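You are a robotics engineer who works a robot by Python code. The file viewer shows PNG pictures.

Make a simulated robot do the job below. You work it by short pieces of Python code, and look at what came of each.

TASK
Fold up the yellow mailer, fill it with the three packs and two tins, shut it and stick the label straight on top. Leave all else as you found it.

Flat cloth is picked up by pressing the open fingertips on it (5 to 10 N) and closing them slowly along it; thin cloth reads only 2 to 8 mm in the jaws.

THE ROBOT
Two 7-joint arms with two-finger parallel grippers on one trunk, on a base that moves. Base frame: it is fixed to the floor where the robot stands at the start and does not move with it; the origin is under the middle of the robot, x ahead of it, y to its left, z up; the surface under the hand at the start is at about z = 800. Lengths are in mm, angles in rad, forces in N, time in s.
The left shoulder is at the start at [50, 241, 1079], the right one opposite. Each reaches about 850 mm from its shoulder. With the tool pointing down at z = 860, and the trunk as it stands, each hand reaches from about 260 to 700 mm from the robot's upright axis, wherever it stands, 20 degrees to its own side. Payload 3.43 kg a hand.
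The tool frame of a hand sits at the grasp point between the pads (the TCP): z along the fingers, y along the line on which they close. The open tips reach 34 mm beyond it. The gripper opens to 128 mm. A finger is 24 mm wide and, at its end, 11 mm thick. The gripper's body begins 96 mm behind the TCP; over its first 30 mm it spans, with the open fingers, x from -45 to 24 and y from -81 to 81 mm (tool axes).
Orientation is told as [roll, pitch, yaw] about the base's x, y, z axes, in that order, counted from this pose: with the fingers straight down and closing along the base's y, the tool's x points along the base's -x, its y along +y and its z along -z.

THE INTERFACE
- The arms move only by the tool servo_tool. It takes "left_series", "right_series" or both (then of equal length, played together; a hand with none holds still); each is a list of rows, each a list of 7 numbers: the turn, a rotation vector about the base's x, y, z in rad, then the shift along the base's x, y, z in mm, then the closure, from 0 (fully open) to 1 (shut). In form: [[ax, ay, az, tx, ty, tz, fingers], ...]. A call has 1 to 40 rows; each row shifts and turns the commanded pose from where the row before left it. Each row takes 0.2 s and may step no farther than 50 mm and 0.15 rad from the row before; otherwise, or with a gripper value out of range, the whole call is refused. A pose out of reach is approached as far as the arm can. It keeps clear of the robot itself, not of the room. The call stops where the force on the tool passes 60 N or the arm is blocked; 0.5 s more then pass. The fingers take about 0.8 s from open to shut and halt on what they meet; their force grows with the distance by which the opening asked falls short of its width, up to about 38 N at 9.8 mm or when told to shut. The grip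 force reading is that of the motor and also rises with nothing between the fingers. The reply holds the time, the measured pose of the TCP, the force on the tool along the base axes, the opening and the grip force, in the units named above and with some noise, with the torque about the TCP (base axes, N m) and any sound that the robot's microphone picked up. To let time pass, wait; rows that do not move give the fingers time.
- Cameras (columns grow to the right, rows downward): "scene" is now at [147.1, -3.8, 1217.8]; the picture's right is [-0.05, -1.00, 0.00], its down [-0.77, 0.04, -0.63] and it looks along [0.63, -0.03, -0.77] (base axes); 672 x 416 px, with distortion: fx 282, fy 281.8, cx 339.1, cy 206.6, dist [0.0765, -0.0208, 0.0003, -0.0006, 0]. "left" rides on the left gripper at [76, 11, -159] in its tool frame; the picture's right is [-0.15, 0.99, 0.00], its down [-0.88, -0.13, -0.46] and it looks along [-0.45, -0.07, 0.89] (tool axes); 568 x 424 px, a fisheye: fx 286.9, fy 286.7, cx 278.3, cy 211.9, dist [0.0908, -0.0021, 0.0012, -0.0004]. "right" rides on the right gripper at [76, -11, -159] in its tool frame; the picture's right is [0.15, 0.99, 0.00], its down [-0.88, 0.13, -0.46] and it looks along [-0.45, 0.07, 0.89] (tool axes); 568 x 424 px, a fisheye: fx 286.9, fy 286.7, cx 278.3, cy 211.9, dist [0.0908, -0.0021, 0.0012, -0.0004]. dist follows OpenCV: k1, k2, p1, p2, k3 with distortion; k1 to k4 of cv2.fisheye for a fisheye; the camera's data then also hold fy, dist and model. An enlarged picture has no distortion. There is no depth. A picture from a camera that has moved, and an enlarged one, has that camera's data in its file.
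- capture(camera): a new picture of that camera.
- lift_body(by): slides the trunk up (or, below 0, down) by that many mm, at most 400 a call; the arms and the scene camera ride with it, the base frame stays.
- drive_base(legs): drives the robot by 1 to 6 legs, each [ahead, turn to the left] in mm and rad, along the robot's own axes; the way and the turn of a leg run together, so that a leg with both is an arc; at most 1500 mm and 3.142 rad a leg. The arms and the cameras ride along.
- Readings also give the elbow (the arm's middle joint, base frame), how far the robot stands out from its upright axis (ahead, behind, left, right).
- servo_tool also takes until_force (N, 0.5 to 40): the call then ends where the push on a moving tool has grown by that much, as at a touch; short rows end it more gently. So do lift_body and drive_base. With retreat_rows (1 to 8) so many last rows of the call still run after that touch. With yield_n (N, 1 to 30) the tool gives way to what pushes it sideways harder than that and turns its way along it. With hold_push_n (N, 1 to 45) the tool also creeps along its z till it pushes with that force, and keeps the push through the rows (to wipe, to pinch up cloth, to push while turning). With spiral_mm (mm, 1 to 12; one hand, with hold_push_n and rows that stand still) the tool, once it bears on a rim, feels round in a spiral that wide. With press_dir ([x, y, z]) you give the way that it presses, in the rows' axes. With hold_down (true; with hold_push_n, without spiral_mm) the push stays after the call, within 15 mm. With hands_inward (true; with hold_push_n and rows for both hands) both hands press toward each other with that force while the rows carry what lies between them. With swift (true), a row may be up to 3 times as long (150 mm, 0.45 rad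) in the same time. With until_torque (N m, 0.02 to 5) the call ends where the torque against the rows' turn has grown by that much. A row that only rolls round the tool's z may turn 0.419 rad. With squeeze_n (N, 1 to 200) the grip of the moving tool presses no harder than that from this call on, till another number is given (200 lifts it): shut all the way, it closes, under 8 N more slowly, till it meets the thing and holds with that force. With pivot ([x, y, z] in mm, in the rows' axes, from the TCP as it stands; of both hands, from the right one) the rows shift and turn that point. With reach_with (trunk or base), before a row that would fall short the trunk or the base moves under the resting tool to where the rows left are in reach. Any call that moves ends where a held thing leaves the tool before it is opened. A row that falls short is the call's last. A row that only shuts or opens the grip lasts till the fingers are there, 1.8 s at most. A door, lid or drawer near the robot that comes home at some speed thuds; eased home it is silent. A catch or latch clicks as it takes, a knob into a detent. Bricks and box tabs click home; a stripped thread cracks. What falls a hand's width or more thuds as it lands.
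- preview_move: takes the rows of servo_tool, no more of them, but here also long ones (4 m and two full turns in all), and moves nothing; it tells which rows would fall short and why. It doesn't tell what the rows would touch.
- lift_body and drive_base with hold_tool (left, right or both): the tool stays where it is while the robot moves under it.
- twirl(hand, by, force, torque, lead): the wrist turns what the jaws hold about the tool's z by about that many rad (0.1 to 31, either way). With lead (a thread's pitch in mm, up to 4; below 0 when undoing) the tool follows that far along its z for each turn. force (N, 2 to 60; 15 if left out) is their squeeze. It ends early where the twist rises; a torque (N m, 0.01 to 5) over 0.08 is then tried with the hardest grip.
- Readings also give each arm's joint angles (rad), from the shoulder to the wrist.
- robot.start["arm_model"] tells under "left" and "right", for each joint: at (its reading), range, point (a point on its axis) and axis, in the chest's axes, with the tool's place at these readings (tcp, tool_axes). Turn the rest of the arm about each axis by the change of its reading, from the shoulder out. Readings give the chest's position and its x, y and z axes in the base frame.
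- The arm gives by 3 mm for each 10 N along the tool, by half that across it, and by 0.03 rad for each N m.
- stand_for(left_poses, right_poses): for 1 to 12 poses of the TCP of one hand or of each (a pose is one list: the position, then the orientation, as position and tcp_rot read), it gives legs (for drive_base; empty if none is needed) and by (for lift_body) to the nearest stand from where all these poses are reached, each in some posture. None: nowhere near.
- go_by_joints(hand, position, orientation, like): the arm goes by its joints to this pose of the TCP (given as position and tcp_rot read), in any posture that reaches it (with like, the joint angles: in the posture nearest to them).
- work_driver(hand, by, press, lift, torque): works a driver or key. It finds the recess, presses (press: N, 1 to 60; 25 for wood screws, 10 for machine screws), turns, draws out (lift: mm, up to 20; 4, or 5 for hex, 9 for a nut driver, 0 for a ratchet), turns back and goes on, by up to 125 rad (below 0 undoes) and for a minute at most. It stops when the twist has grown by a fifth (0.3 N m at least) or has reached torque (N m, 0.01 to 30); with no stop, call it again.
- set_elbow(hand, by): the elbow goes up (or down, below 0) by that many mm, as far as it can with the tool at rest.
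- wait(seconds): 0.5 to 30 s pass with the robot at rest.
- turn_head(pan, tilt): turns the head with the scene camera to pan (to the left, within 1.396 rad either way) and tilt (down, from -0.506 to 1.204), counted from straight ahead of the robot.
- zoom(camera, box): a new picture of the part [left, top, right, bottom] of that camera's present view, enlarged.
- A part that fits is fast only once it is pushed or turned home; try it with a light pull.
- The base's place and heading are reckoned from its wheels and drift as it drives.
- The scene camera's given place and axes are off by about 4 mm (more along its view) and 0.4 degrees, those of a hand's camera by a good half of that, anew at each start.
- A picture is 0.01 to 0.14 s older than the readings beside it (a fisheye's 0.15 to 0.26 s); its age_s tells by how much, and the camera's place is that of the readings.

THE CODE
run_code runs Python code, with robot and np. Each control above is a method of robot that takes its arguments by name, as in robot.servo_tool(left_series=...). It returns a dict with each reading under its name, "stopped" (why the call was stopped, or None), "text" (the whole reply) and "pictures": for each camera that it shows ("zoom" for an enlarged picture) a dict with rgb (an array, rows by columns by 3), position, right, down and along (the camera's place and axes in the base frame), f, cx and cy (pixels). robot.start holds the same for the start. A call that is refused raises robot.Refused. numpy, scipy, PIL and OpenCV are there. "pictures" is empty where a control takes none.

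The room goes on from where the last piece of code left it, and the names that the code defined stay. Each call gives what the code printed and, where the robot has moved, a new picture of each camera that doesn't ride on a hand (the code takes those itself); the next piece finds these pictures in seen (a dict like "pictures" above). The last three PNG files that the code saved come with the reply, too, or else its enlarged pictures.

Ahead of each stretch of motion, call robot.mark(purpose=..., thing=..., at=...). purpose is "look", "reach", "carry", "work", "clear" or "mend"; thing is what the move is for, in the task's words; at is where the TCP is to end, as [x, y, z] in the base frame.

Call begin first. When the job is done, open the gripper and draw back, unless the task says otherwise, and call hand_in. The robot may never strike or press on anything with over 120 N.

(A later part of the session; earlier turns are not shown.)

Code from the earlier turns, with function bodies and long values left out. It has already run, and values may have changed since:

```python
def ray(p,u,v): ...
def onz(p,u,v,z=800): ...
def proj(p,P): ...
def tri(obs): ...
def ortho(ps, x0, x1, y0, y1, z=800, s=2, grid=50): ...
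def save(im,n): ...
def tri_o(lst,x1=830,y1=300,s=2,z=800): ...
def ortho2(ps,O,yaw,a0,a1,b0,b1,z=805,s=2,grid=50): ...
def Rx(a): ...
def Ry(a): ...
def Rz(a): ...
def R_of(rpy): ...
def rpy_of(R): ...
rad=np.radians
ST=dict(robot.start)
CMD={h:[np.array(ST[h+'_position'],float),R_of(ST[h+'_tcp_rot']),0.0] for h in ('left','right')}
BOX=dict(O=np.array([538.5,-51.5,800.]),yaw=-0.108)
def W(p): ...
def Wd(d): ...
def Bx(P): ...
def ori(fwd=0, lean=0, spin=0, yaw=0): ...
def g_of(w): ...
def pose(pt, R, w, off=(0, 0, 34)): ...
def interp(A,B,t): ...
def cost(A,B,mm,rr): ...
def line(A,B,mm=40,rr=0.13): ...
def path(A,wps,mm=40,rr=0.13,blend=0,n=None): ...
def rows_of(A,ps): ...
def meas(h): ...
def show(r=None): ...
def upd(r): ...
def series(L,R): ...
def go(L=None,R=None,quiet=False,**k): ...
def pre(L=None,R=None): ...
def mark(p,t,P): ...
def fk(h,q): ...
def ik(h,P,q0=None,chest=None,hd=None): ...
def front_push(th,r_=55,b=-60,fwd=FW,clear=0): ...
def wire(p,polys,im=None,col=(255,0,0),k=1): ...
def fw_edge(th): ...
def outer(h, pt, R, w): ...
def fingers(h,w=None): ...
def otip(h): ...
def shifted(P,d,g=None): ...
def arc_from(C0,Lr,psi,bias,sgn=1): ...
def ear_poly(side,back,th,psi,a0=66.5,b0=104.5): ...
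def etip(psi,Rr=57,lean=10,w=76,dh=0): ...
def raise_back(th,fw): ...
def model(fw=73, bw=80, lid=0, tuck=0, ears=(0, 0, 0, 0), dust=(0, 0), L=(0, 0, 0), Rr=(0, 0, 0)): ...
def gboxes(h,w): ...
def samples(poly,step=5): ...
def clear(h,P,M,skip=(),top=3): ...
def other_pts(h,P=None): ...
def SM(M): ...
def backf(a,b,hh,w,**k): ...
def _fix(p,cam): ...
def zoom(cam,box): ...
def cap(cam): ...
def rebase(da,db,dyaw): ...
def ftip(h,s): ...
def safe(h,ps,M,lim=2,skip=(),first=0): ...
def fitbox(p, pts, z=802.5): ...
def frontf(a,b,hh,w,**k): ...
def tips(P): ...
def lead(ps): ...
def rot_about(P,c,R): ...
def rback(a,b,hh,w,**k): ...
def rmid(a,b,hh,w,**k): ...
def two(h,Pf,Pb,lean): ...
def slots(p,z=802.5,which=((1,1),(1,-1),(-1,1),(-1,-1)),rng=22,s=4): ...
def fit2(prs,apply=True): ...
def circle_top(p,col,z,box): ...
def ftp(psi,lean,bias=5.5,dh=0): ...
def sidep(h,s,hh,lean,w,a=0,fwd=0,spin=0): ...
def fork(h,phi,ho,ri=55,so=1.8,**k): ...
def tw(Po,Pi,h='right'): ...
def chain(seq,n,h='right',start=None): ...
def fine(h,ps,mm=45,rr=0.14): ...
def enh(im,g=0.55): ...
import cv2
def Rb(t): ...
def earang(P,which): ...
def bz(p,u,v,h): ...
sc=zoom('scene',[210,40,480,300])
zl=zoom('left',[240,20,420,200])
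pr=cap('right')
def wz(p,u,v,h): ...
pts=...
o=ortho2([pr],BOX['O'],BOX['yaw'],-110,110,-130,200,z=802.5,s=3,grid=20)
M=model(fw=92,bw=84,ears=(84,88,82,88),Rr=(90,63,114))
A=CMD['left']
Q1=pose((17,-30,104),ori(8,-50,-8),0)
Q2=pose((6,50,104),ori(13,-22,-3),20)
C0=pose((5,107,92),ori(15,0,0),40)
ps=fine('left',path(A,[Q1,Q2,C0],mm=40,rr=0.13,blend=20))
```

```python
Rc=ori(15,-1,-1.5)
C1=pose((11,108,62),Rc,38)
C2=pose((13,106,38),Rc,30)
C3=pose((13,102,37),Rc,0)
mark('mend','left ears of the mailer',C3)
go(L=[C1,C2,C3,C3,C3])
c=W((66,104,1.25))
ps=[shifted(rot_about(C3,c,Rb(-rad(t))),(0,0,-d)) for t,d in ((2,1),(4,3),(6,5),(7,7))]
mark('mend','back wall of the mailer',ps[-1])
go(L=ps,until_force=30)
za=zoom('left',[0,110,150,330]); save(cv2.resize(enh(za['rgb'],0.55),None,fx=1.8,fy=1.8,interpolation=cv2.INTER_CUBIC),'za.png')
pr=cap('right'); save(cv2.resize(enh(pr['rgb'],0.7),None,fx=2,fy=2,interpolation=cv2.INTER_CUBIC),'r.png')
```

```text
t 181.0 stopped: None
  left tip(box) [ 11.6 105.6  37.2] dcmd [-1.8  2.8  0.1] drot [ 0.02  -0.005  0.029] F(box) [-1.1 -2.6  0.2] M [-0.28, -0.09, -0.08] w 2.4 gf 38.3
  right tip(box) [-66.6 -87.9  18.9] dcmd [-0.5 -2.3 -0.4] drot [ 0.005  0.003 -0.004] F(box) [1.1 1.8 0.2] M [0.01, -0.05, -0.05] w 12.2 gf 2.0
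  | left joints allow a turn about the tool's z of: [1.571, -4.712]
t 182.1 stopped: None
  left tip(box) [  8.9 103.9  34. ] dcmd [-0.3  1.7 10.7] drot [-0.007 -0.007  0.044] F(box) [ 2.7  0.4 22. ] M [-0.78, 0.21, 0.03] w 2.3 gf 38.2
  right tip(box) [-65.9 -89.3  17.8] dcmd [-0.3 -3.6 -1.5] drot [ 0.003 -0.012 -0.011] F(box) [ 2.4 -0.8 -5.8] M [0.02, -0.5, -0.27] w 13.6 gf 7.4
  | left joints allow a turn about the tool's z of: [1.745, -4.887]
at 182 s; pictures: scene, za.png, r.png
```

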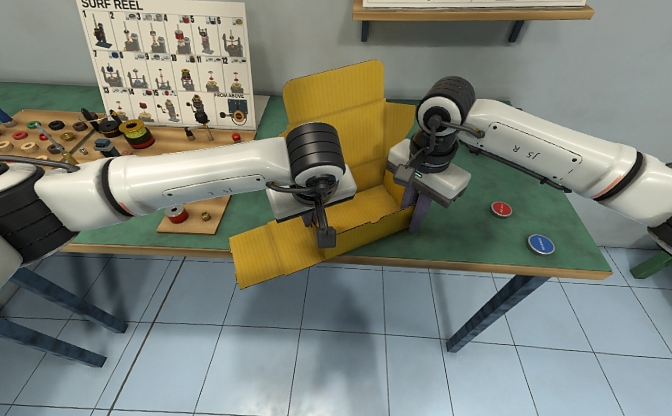

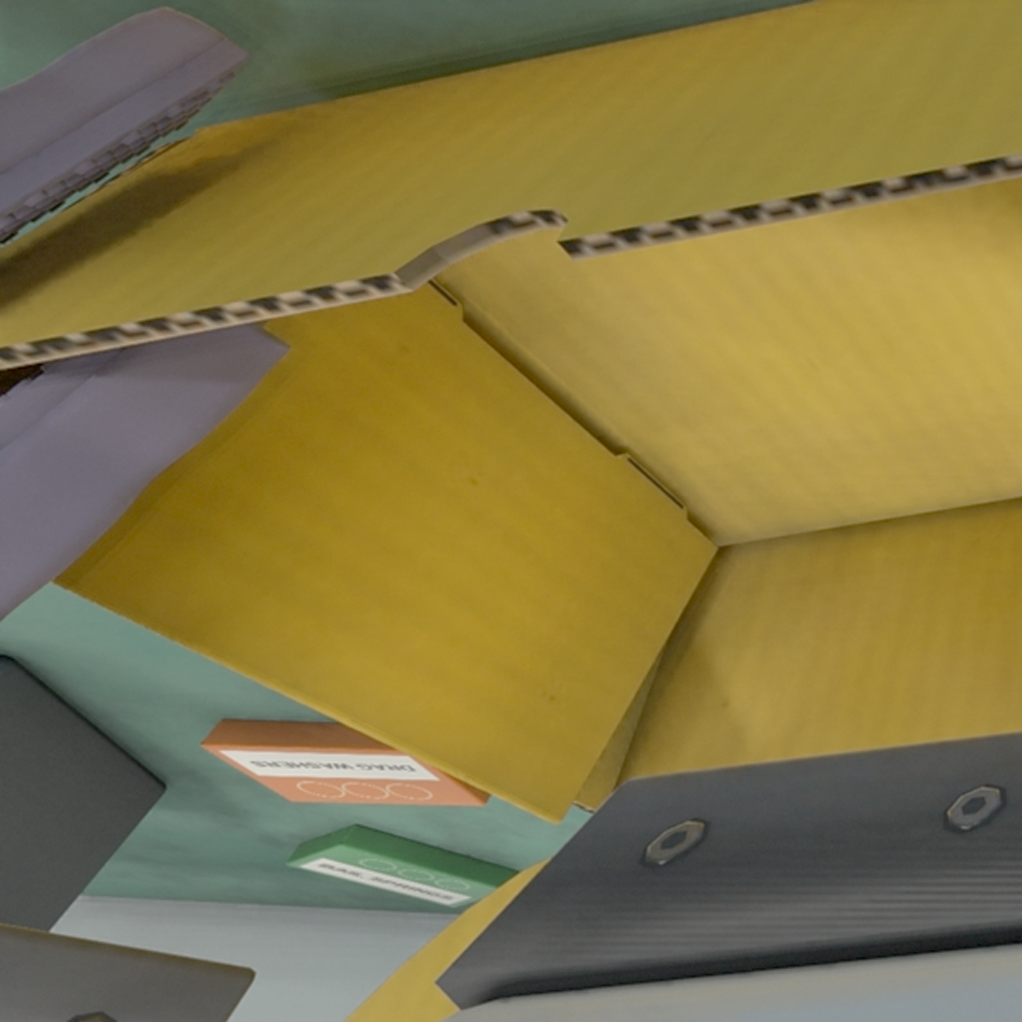

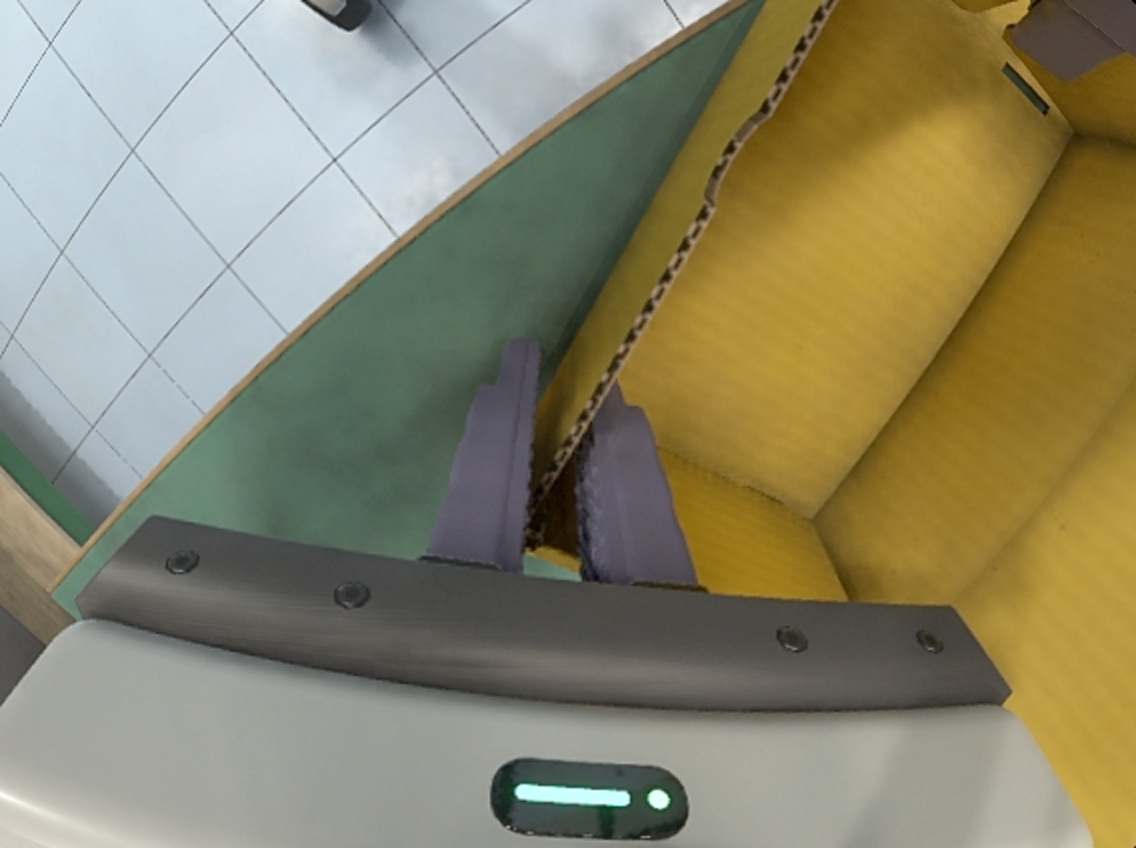

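```python
C3d=shifted(C3,(0,0,-3))
ps=fine('left',[interp(CMD['left'],C3d,0.5),C3d])
mark('mend','yellow mailer',C3d)
go(L=ps)
pr=cap('right'); pl=cap('left')
o=ortho2([pr],BOX['O'],BOX['yaw'],-110,110,-130,200,z=802.5,s=3,grid=20); save(o,'o.png')
o2=ortho2([pl],BOX['O'],BOX['yaw'],-110,110,-130,300,z=802.5,s=3,grid=20); save(o2,'o2.png')
print(tips(meas('right')))
```

```text
t 183.1 stopped: None
  left tip(box) [ 12.9 104.4  36.6] dcmd [-1.   1.7  2.4] drot [ 0.022 -0.021  0.033] F(box) [-3.3 -1.2  6.1] M [-0.05, -0.58, -0.01] w 2.3 gf 38.3
  right tip(box) [-66.1 -86.5  20.6] dcmd [ 0.2 -1.   1.3] drot [ 0.003  0.012 -0.005] F(box) [1.2 2.5 1.9] M [-0.03, 0.16, 0.0] w 12.4 gf 2.3
  | left joints allow a turn about the tool's z of: [1.571, -4.887]
[[-71.0, -89.0, 21.0], [-61.0, -84.0, 20.0]]
at 183 s; pictures: scene, o.png, o2.png
```

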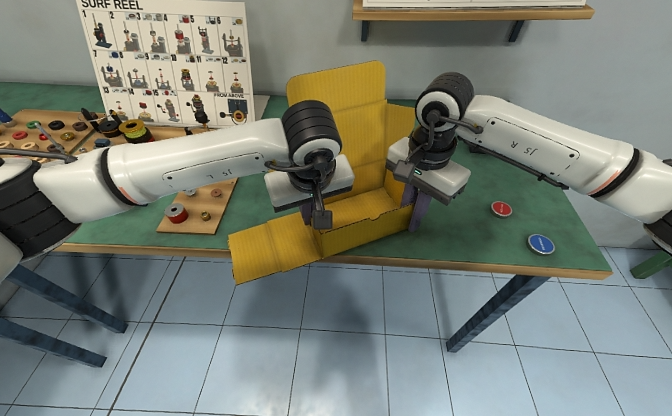

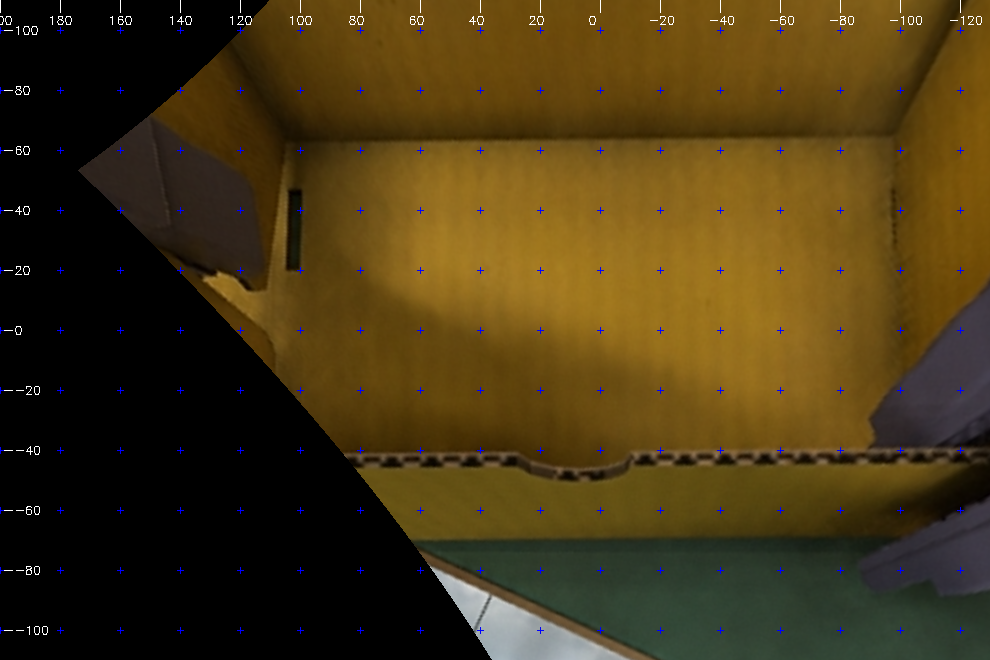

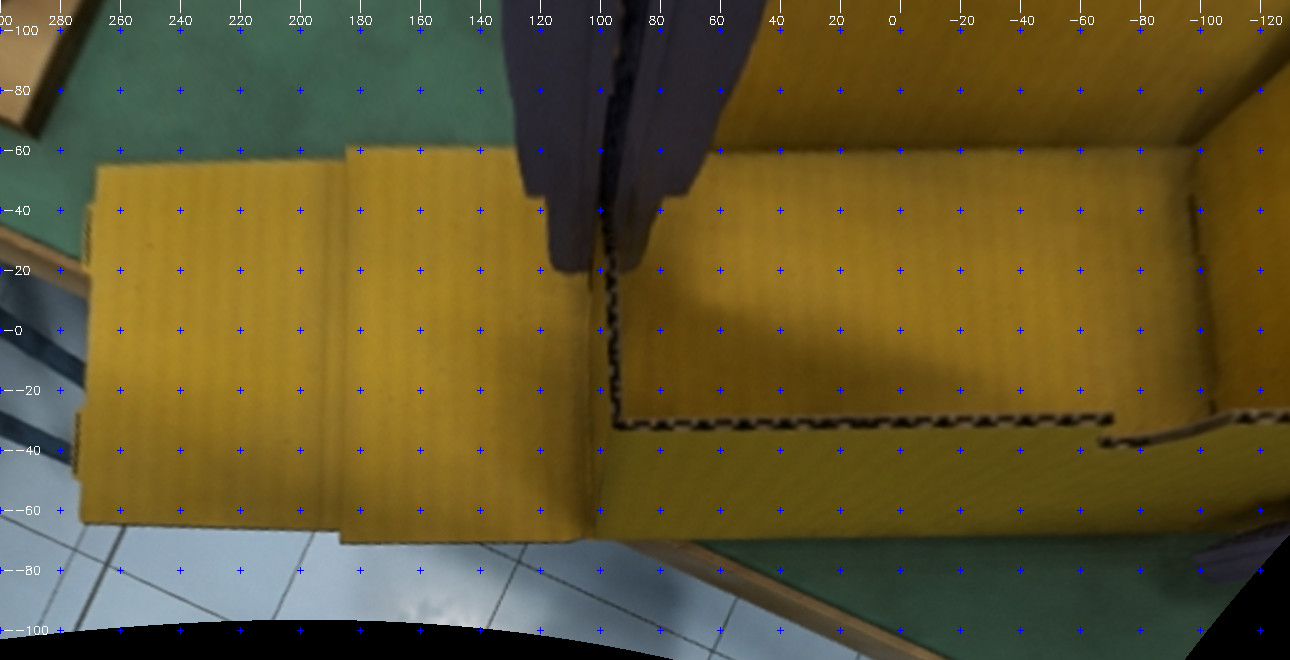

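```python
rebase(-1.2,1.0,0.006)
import copy
B0=copy.deepcopy(BOX)
def inbox(P): return (Bx(P[0]),Rz(-BOX['yaw'])@P[1],P[2])
def outbox(Q): return (W(Q[0]),Rz(BOX['yaw'])@Q[1],Q[2])
QL=inbox(shifted(rot_about(C3d,W((0,104,1.25)),Rb(-rad(2.8))),(0,0,0)))
def rpose(psi,ae,be,hh,w,lean=0,fwd=0):
    R=ori(fwd,lean,psi); 
    # rear edge of the inner (+y) pad
    s=-1 if (Rz(-BOX['yaw'])@R)[0,0]<0 else 1
    return pose((ae,be,hh),R,w,off=(-12,w/2,34))
Mm=model(fw=92,bw=86,ears=(90,90,90,90),Rr=(90,63,117))
keys=[(-68,-55.5,-96.5,19),(-62,-52,-97.5,19),(-55,-48,-98.3,20),(-48,-44,-98.8,20),(-41,-39,-99,21),(-34,-34,-99,22),(-27,-30,-99,23),(-20,-26,-99,24),(-13,-23,-99,25),(-6,-20,-99,26),(0,-18,-99,26)]
QR=[]
for psi,ae,be,hh in keys:
    for w in np.arange(9,60,0.5):
        P=rpose(psi,ae,be,hh,w)
        c=[x for x in clear('right',P,{k:Mm[k] for k in ('o-1','f','fe-1')},top=20) if x[2] in('tip-','fin-')]
        if min(x[0] for x in c)>=3 : break
    QR.append(inbox(P)); print(psi,w,tips(P),clear('right',P,Mm,top=4))
print(tips(CMD['right']))
```

```text
-68 13.0 [[-72.0, -90.0, 19.0], [-60.0, -85.0, 19.0]] [(0, 'f', 'fin+'), (1, 'f', 'tip+'), (3, 'f', 'tip-'), (3, 'fe-1', 'tip-')]
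-62 20.5 [[-76.0, -97.0, 19.0], [-58.0, -87.0, 19.0]] [(1, 'f', 'fin+'), (1, 'f', 'tip+'), (3, 'o-1', 'fin-'), (3, 'o-1', 'tip-')]
-55 23.5 [[-74.0, -102.0, 20.0], [-55.0, -88.0, 20.0]] [(2, 'f', 'fin+'), (2, 'f', 'tip+'), (3, 'o-1', 'fin-'), (3, 'o-1', 'tip-')]
-48 25.5 [[-71.0, -107.0, 20.0], [-52.0, -90.0, 20.0]] [(3, 'i-1', 'fin+'), (3, 'i-1', 'tip+'), (3, 'o-1', 'fin-'), (3, 'o-1', 'tip-')]
-41 27.0 [[-66.0, -112.0, 21.0], [-48.0, -91.0, 21.0]] [(3, 'i-1', 'fin+'), (3, 'i-1', 'tip+'), (3, 'o-1', 'fin-'), (3, 'o-1', 'tip-')]
-34 27.5 [[-59.0, -115.0, 22.0], [-44.0, -92.0, 22.0]] [(3, 'i-1', 'fin+'), (3, 'i-1', 'tip+'), (3, 'o-1', 'fin-'), (3, 'o-1', 'tip-')]
-27 23.5 [[-51.0, -114.0, 23.0], [-41.0, -94.0, 23.0]] [(3, 'i-1', 'fin-'), (3, 'i-1', 'tip+'), (3, 'o-1', 'fin-'), (3, 'o-1', 'tip-')]
-20 19.0 [[-44.0, -113.0, 24.0], [-37.0, -95.0, 24.0]] [(3, 'i-1', 'fin-'), (3, 'o-1', 'fin-'), (3, 'o-1', 'tip-'), (4, 'i-1', 'fin+')]
-13 15.5 [[-38.0, -111.0, 25.0], [-35.0, -96.0, 25.0]] [(3, 'i-1', 'fin-'), (3, 'i-1', 'tip+'), (3, 'o-1', 'fin-'), (3, 'o-1', 'tip-')]
-6 12.5 [[-33.0, -110.0, 26.0], [-32.0, -98.0, 26.0]] [(3, 'i-1', 'fin-'), (3, 'o-1', 'fin-'), (3, 'o-1', 'tip-'), (4, 'i-1', 'tip+')]
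0 10.5 [[-30.0, -109.0, 26.0], [-30.0, -99.0, 26.0]] [(3, 'i-1', 'fin+'), (3, 'i-1', 'fin-'), (3, 'i-1', 'tip+'), (3, 'o-1', 'fin-')]
[[-71.0, -88.0, 19.0], [-60.0, -84.0, 19.0]]
at 183 s; pictures: none, as the robot has not moved
```

```python
piv=W((-60,-100,0)); y0=B0['yaw']; y1=0.03
psL=[];psR=[]
n=len(QR)
for i,Q in enumerate(QR):
    t=min(1,i/(n-2)); y=y0+(y1-y0)*t
    BOX['yaw']=y; BOX['O']=piv-Rz(y)@np.array([-60,-100,0.])
    psL.append(outbox(QL)); psR.append(outbox(Q))
print(BOX)
pre(L=psL,R=psR)
Mo={'other':other_pts('right',psR[-1])}; print(clear('left',psL[-1],Mo))
mark('mend','yellow mailer',psL[-1])
go(L=psL,R=psR,until_force=20)
pr=cap('right'); pl=cap('left')
save(cv2.resize(enh(pr['rgb'],0.7),None,fx=2,fy=2,interpolation=cv2.INTER_CUBIC),'r.png')
za=zoom('left',[0,110,150,330]); save(cv2.resize(enh(za['rgb'],0.55),None,fx=1.8,fy=1.8,interpolation=cv2.INTER_CUBIC),'za.png')
o2=ortho2([pl],BOX['O'],BOX['yaw'],-110,110,-130,300,z=802.5,s=3,grid=20); save(o2,'o2.png')
```

```text
{'O': array([548.78855703, -73.29107702, 800.        ]), 'yaw': np.float64(0.030000000000000027)}
every row is in reach
[(39, 'other', 'hous'), (42, 'other', 'rail'), (79, 'other', 'wrist')]
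t 186.3 stopped: None
  left tip(box) [ 12.5 107.1  33.9] dcmd [-1.2  5.2 -1. ] drot [ 0.014 -0.016  0.054] F(box) [3.4 4.9 1.9] M [-0.26, 0.0, 0.52] w 2.6 gf 37.6
  right tip(box) [ -29.7 -109.1   24.7] dcmd [ 0.5 -4.5 -1.3] drot [-0.01   0.006 -0.005] F(box) [-4. -4. -2.] M [-0.02, 0.05, 0.11] w 11.8 gf 4.5
  | left joints allow a turn about the tool's z of: [1.222, -5.236]
  | right joints allow a turn about the tool's z of: [5.411, -0.698]
at 186 s; pictures: scene, r.png, za.png, o2.png
```

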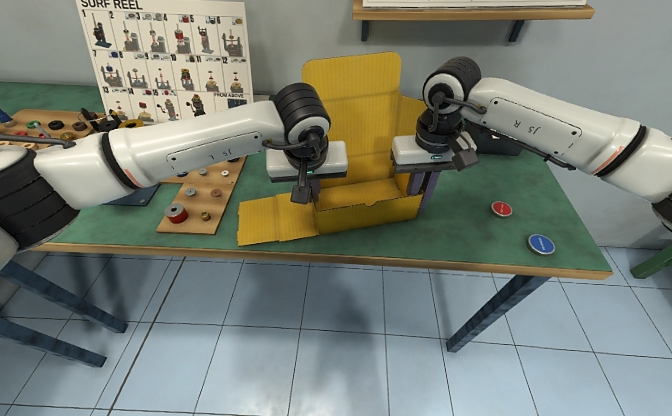

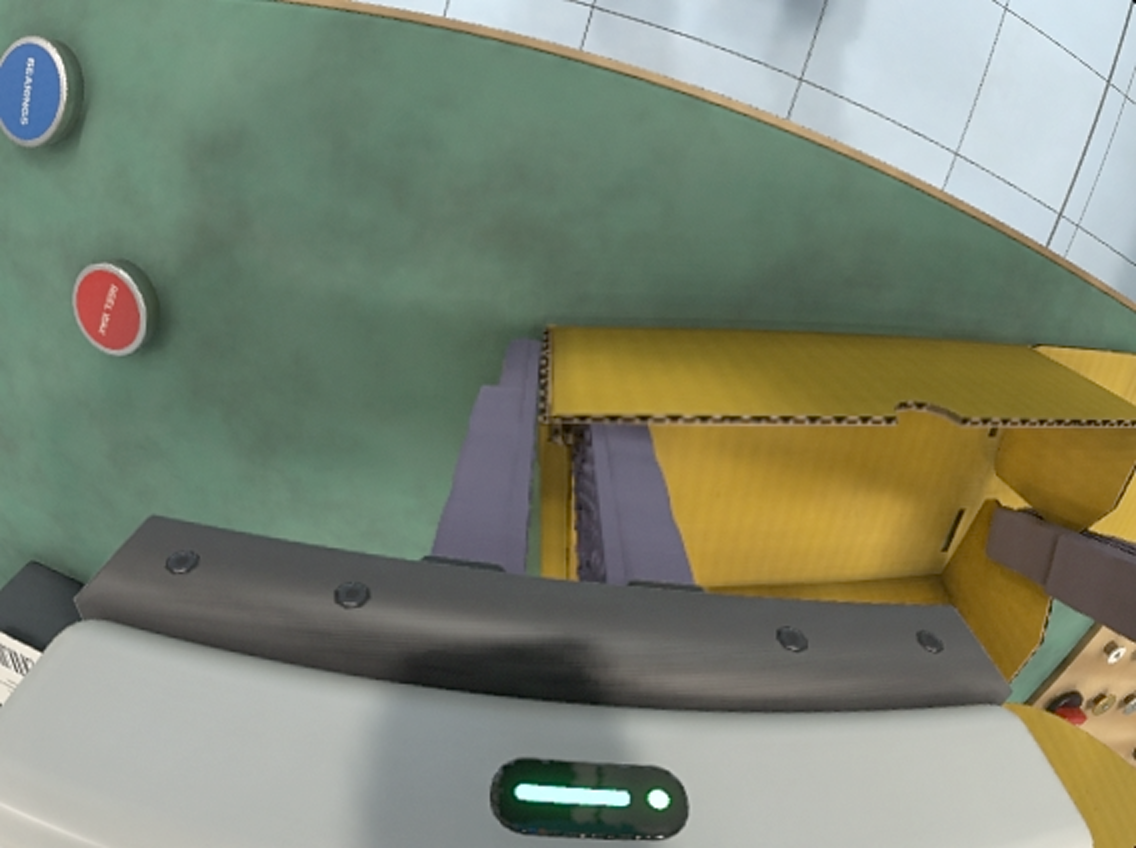

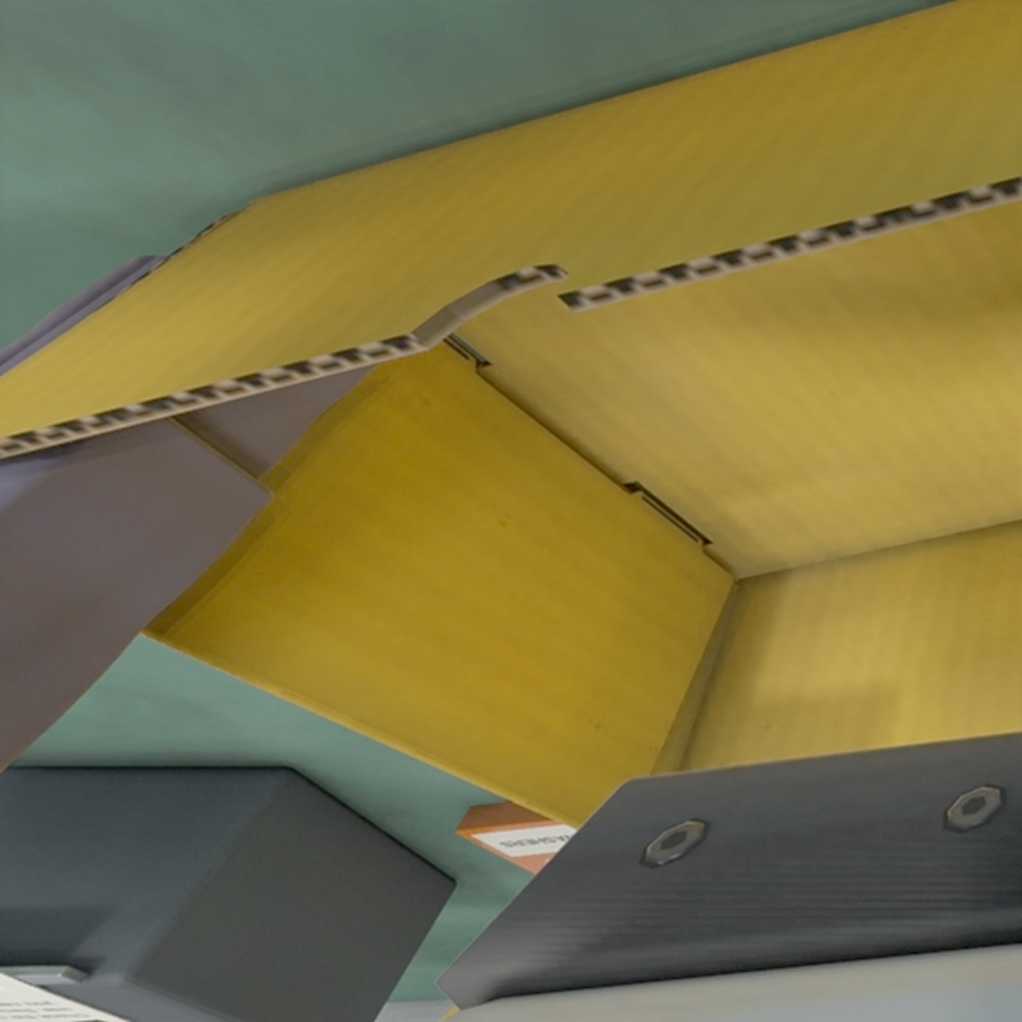

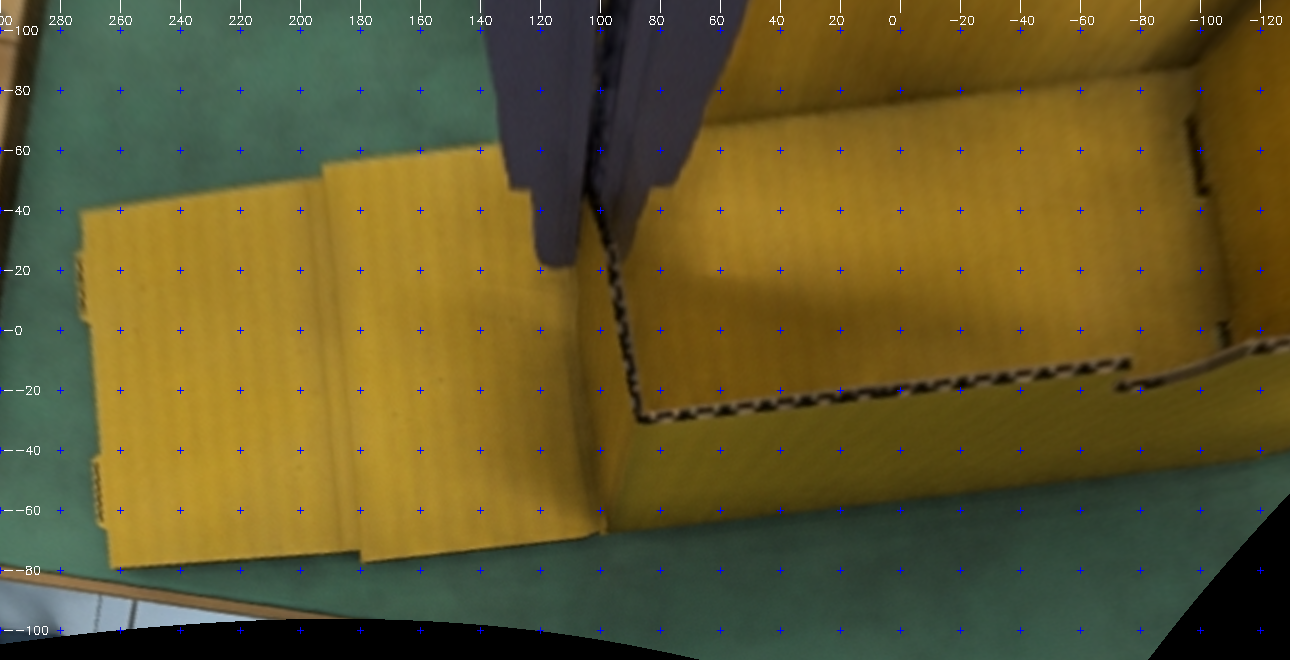

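```python
fit2([((40,273),(57,266)),((-79,264),(-61,266)),((55.5,193),(65,184.5)),((-77,180),(-65,184.5)),((58,-99.5),(35,-100.5)),((87,-97),(64.7,-102))])
print(tips(meas('right')),tips(meas('left')))
z=zoom('right',[230,150,370,290]); save(cv2.resize(enh(z['rgb'],0.6),None,fx=1.6,fy=1.6,interpolation=cv2.INTER_CUBIC),'z.png')
Mm=model(fw=92,bw=86,ears=(90,90,90,90),Rr=(90,63,117))
save(wire(pr,list(Mm.values()),k=2),'r.png')
print((Rz(-BOX['yaw'])@meas('right')[1]).round(3))
```

```text
fit [10.5  1.5] 0.1054 res [[0.8, 1.0], [-0.8, 4.4], [-0.2, 1.2], [-3.4, 1.9], [2.1, -4.7], [1.5, -3.8]]
[[-52.0, -111.0, 25.0], [-51.0, -101.0, 25.0]] [[13.0, 105.0, 34.0], [13.0, 105.0, 34.0]]
[[-0.994  0.11  -0.007]
 [ 0.11   0.994 -0.009]
 [ 0.006 -0.01  -1.   ]]
at 186 s; pictures: z.png, r.png
```

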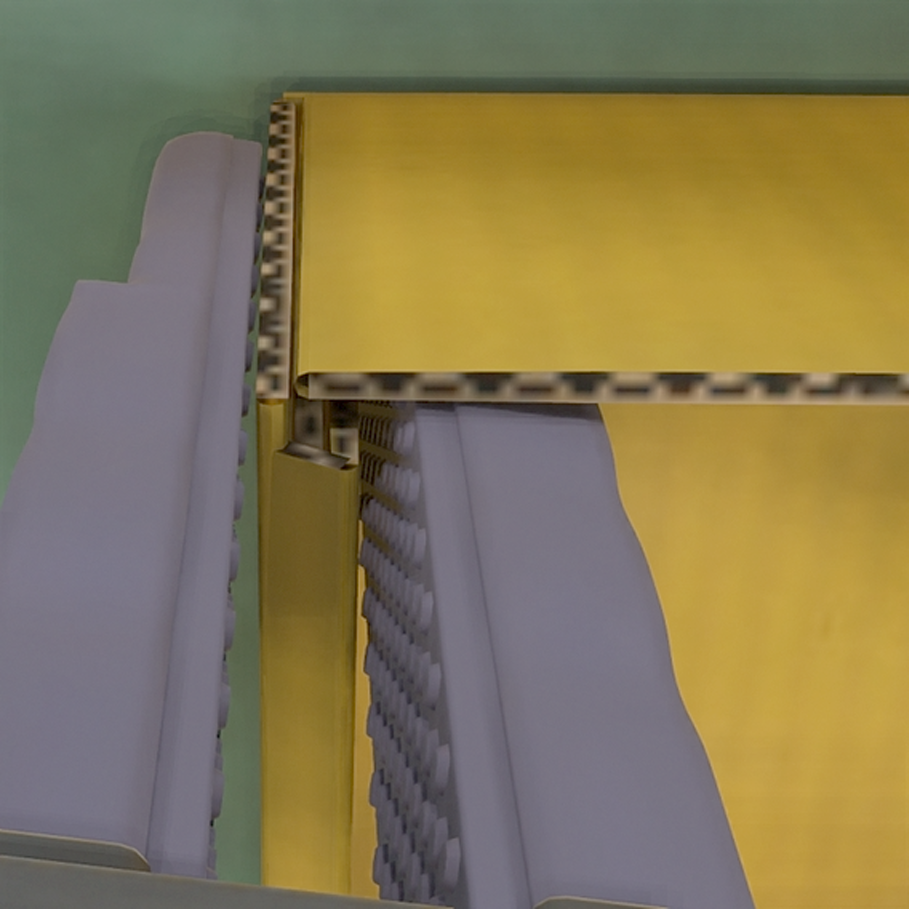

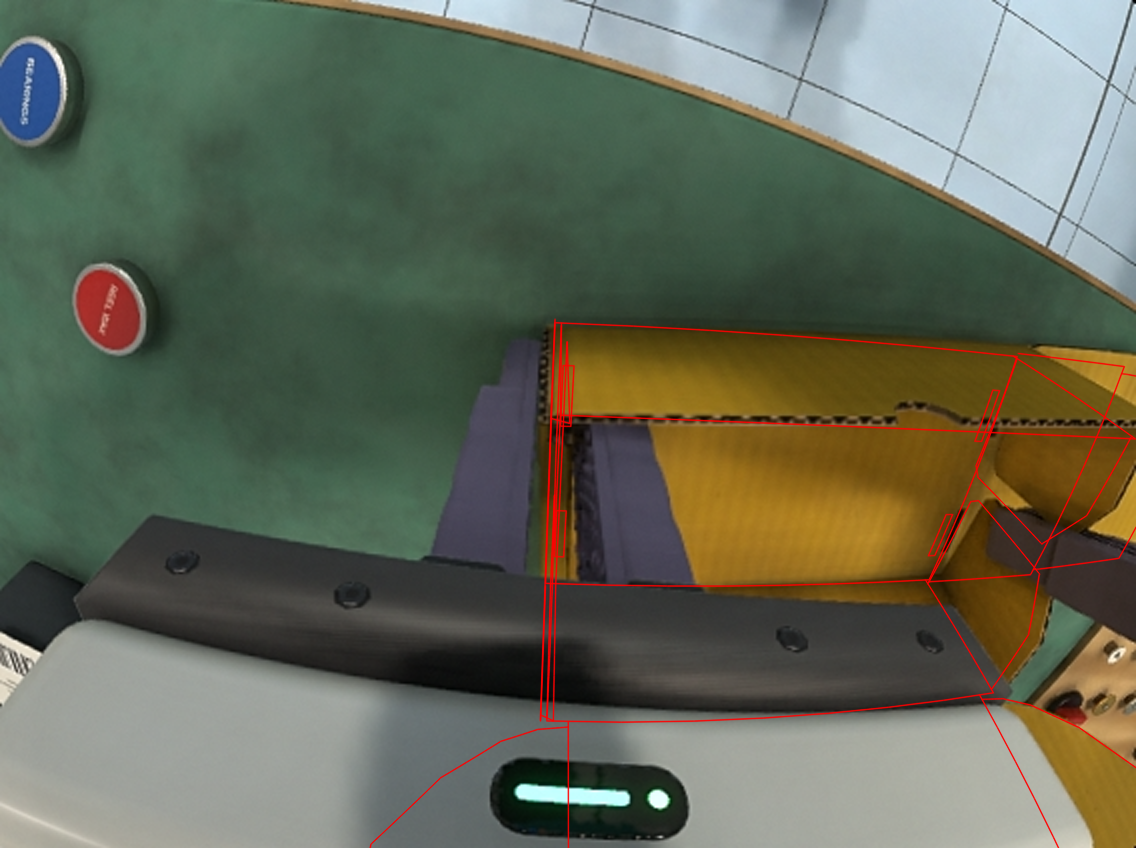

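```python
m=meas('right'); tp=Bx(m[0]+m[1]@np.array([0,0,34.]))
print(tp)
Ra=pose((tp[0]+1,tp[1]+1.5,tp[2]),ori(0,0,0),9)
Rb_=pose((tp[0]+1,tp[1]+1.5,tp[2]-4),ori(0,0,0),5.3)
ps=[Ra,Rb_]+[shifted(Rb_,(0,0,-d)) for d in (4,8)]
mark('work','right inner wall of the mailer',ps[-1])
go(R=ps,until_force=14)
pr=cap('right'); pl=cap('left')
o=ortho2([pr],BOX['O'],BOX['yaw'],-110,110,-130,200,z=802.5,s=3,grid=20); save(o,'o.png')
o2=ortho2([pl],BOX['O'],BOX['yaw'],-110,110,-130,300,z=802.5,s=3,grid=20); save(o2,'o2.png')
z=zoom('right',[230,150,370,290]); save(cv2.resize(enh(z['rgb'],0.6),None,fx=1.6,fy=1.6,interpolation=cv2.INTER_CUBIC),'z.png')
```

```text
[ -51.55738209 -105.74244824   24.70231195]
t 188.0 stopped: stopped in row 4 (right hand): the force on the tool changed by as much as was asked; the commanded pose now lies on the row's line, as far along as the tool got
  left tip(box) [ 15.  103.8  32. ] dcmd [ 0.4  4.  -3.2] drot [ 0.022 -0.04   0.056] F(box) [-0.2 -0.6  1.4] M [-0.16, -0.01, 0.31] w 2.3 gf 38.0
  right tip(box) [ -49.  -106.8   18.8] dcmd [0. 0. 0.] drot [0. 0. 0.] F(box) [0.  0.1 2.1] M [-0.03, 0.01, -0.13] w 8.8 gf 13.3
  | right joints allow a turn about the tool's z of: [5.585, -0.524]
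  | stopped in row 4 (right hand): the force on the tool changed by as much as was asked; the commanded pose now lies on the row's line, as far along as the tool got
at 188 s; pictures: scene, o.png, o2.png, z.png
```

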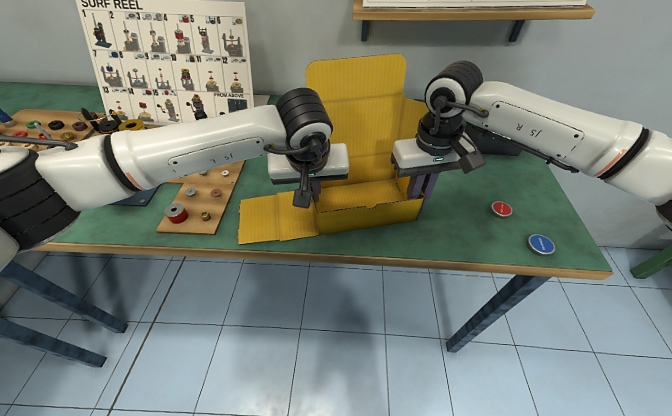

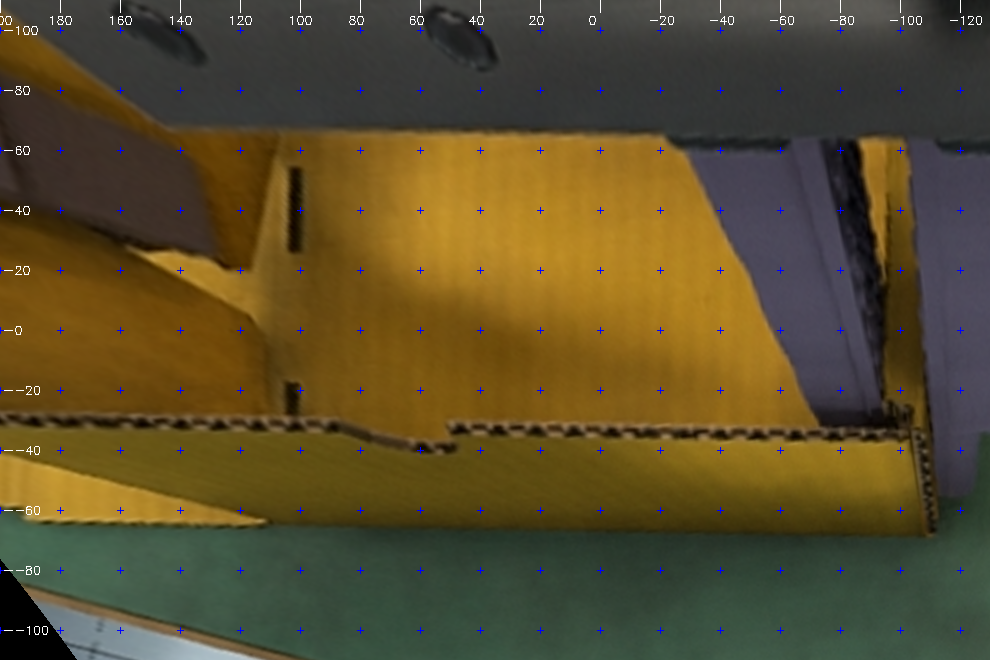

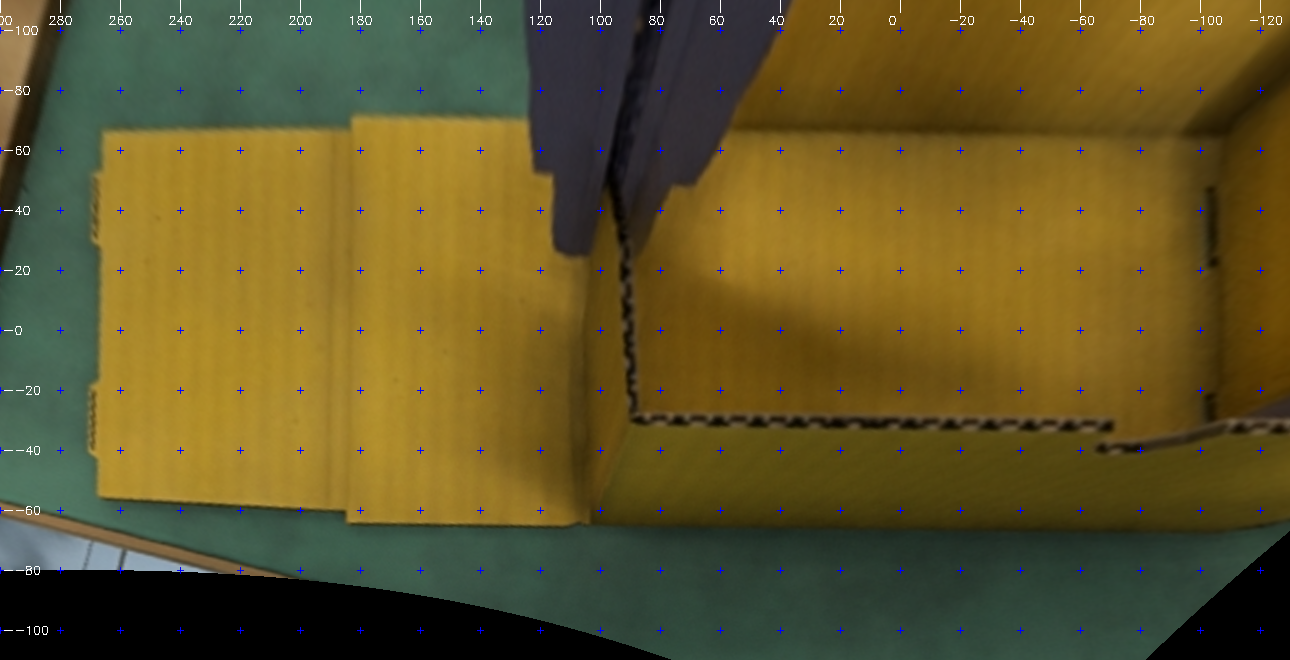

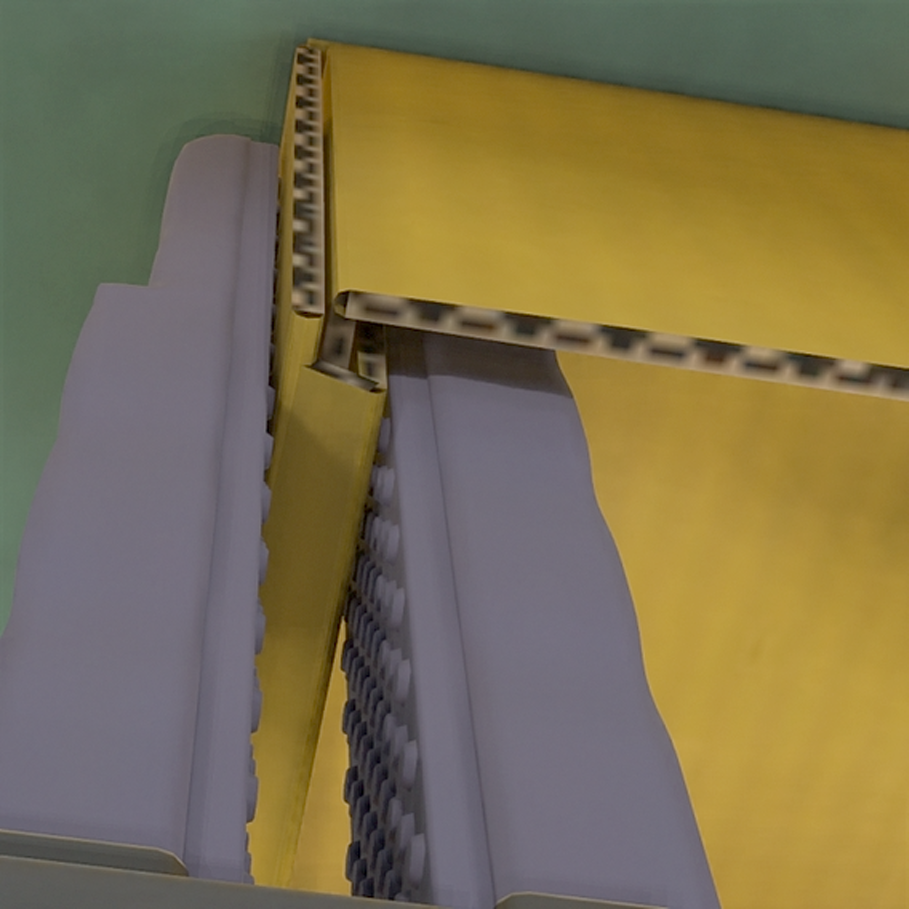

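```python
fit2([((66.5,266),(61,266)),((-55.5,267.5),(-61,266)),((40,101.5),(35,100.5)),((35,-103.3),(35,-100.5)),((-68,-110),(-66,-107))])
m=meas('left')
Rc=ori(10,-1,-2)
D0=(CMD['left'][0],CMD['left'][1],g_of(16))
D1=pose((27,103,38),Rc,16)
D2=pose((27,101,38),Rc,0)
mark('reach','back-left ear of the mailer',D2)
go(L=fine('left',[D0,D1,D2,D2]),quiet=True)
c=W((66,104,1.25))
ps=[shifted(rot_about(D2,c,Rb(-rad(t))),(0,0,-d)) for t,d in ((2,2),(4,4),(5.5,6),(6,8))]
mark('work','back wall of the mailer',ps[-1])
go(L=ps,until_force=25)
za=zoom('left',[0,110,150,330]); save(cv2.resize(enh(za['rgb'],0.55),None,fx=1.8,fy=1.8,interpolation=cv2.INTER_CUBIC),'za.png')
z=zoom('right',[230,150,370,290]); save(cv2.resize(enh(z['rgb'],0.6),None,fx=1.6,fy=1.6,interpolation=cv2.INTER_CUBIC),'z.png')
```

```text
fit [ 1.5 -0.6] -0.0157 res [[-0.1, 1.6], [-0.2, 1.2], [2.0, 2.2], [0.1, -1.6], [-1.8, -3.4]]
t 191.2 stopped: None
  left tip(box) [ 25.2 105.5  34. ] dcmd [0.5 3.5 7.9] drot [ 0.019 -0.039  0.052] F(box) [-1.8  2.  17.4] M [-0.21, 0.04, 0.03] w 1.8 gf 38.2
  right tip(box) [ -49.5 -105.2   19.4] dcmd [-0.5  1.9  0.6] drot [-0.005  0.005  0.006] F(box) [2.9 3.1 0.3] M [-0.02, -0.06, 0.07] w 8.8 gf 13.4
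  | left joints allow a turn about the tool's z of: [1.222, -5.236]
at 191 s; pictures: scene, za.png, z.png
```

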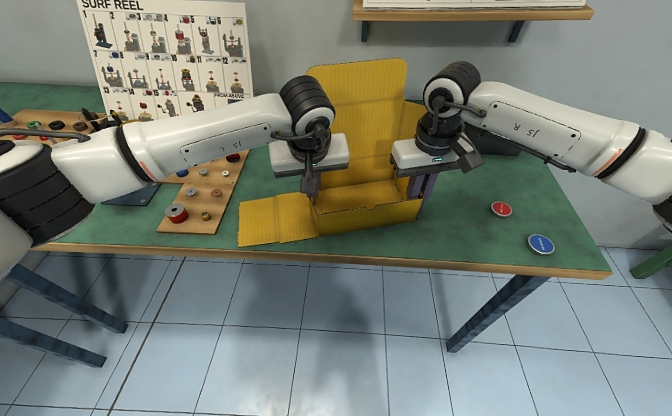

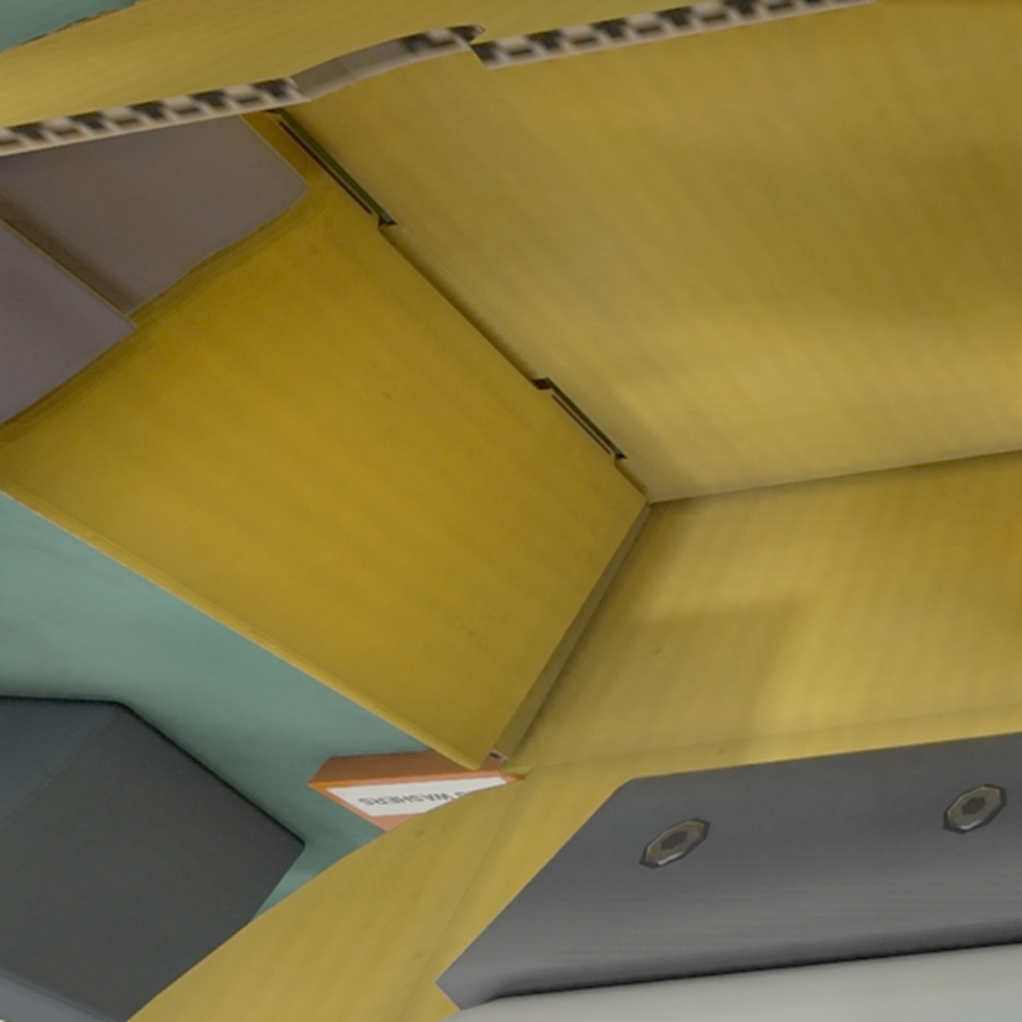

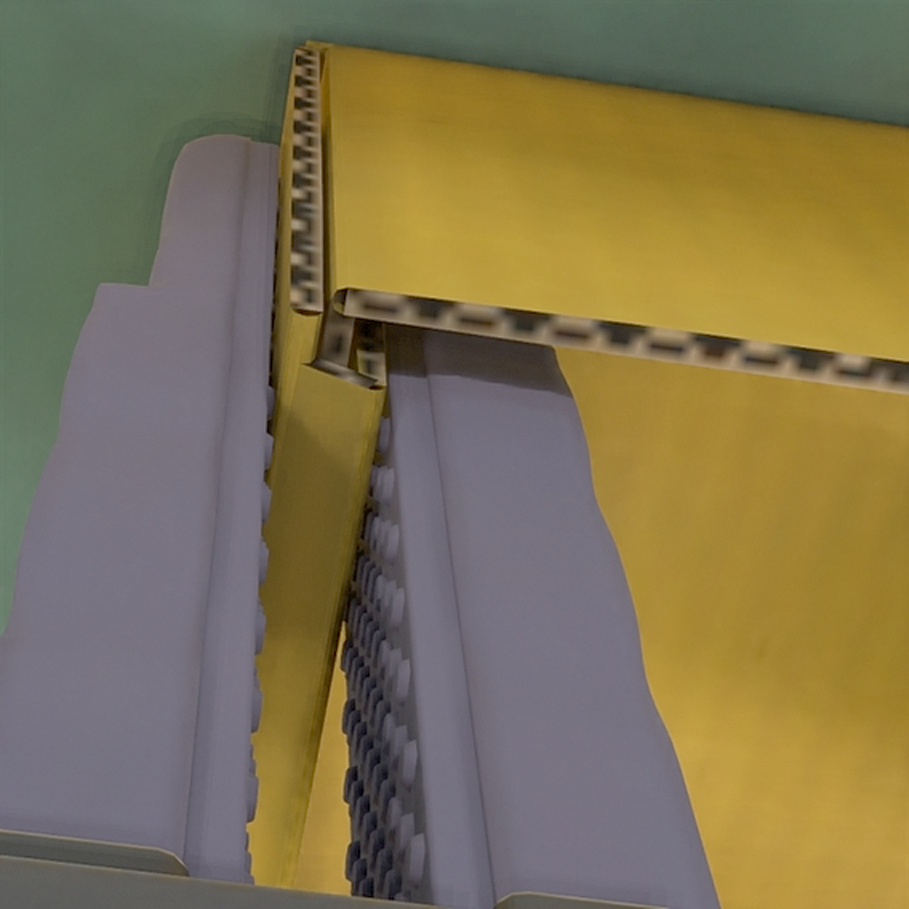

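```python
mark('work','back wall of the mailer',shifted(CMD['left'],(0,0,-4)))
go(L=[shifted(CMD['left'],(-1,0,-2)),shifted(CMD['left'],(-2,0,-5))],until_force=14)
M=model(fw=90,bw=89,ears=(84,88,82,88),Rr=(90,63,117)); M['other']=other_pts('right')
A=meas('left')
P0=(A[0].copy(),A[1].copy(),g_of(22))
P1=pose((18,103,90),ori(12,-6,3),22)
P2=pose((16,25,106),ori(10,-40,5),0)
P2b=pose((18,-60,103),ori(9,-60,6),0)
P3=pose((20,-105,91),ori(9,-68,6),0,off=(0,11,34))
ps=fine('left',[P0]+path(P0,[P1,P2,P2b,P3],mm=40,rr=0.13,blend=15))
print(clear('left',shifted(P3,(0,0,-14)),M,top=4,skip=('i-1','o-1','be-1')))
if safe('left',ps,M,lim=3,first=3):
    mark('reach','rim of the right inner wall of the mailer',P3)
    go(L=ps)
    pl=cap('left'); save(pl['rgb'],'l.png')
    zl=zoom('left',[250,40,450,260]); save(cv2.resize(enh(zl['rgb'],0.6),None,fx=1.8,fy=1.8,interpolation=cv2.INTER_CUBIC),'zl.png')
```

```text
t 191.9 stopped: None
  left tip(box) [ 24.3 104.4  33.1] dcmd [ 1.   2.5 11.7] drot [ 0.02  -0.059  0.053] F(box) [-1.2  1.4 24.2] M [-0.07, -0.43, 0.01] w 1.8 gf 37.9
  right tip(box) [ -50.7 -105.6   18.8] dcmd [-1.7  1.4  0. ] drot [-0.003  0.006  0.006] F(box) [2.9 3.1 0.6] M [-0.03, -0.03, 0.03] w 8.8 gf 13.8
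  | left joints allow a turn about the tool's z of: [1.222, -5.236]
[(4, 'other', 'rail'), (10, 'fe1', 'hous'), (12, 'be1', 'hous'), (16, 'f', 'hous')]
[(2, 'be1', 'tip+'), (4, 'be1', 'tip+'), (14, 'be1', 'tip+'), (20, 'be1', 'tip+'), (36, 'tuck', 'plug'), (35, 'tuck', 'plug'), (33, 'tuck', 'plug'), (30, 'lid', 'plug'), (28, 'lid', 'plug'), (26, 'lid', 'plug'), (4, 'other', 'rail')]
every row is in reach
t 194.6 stopped: None
  left tip(box) [  22.4 -102.8  101.1] dcmd [0.  5.4 1. ] drot [0.028 0.033 0.053] F(box) [-0.7  0.1  0.1] M [0.04, 0.03, -0.02] w 0.2 gf 25.4
  right tip(box) [ -49.9 -107.7   19.1] dcmd [-0.8 -0.7  0.3] drot [-0.003  0.008  0.004] F(box) [-1.1 -1.6  0. ] M [0.15, -0.12, 0.02] w 8.8 gf 13.8
  | left joints allow a turn about the tool's z of: [0.698, -5.411]
at 195 s; pictures: scene, l.png, zl.png
```

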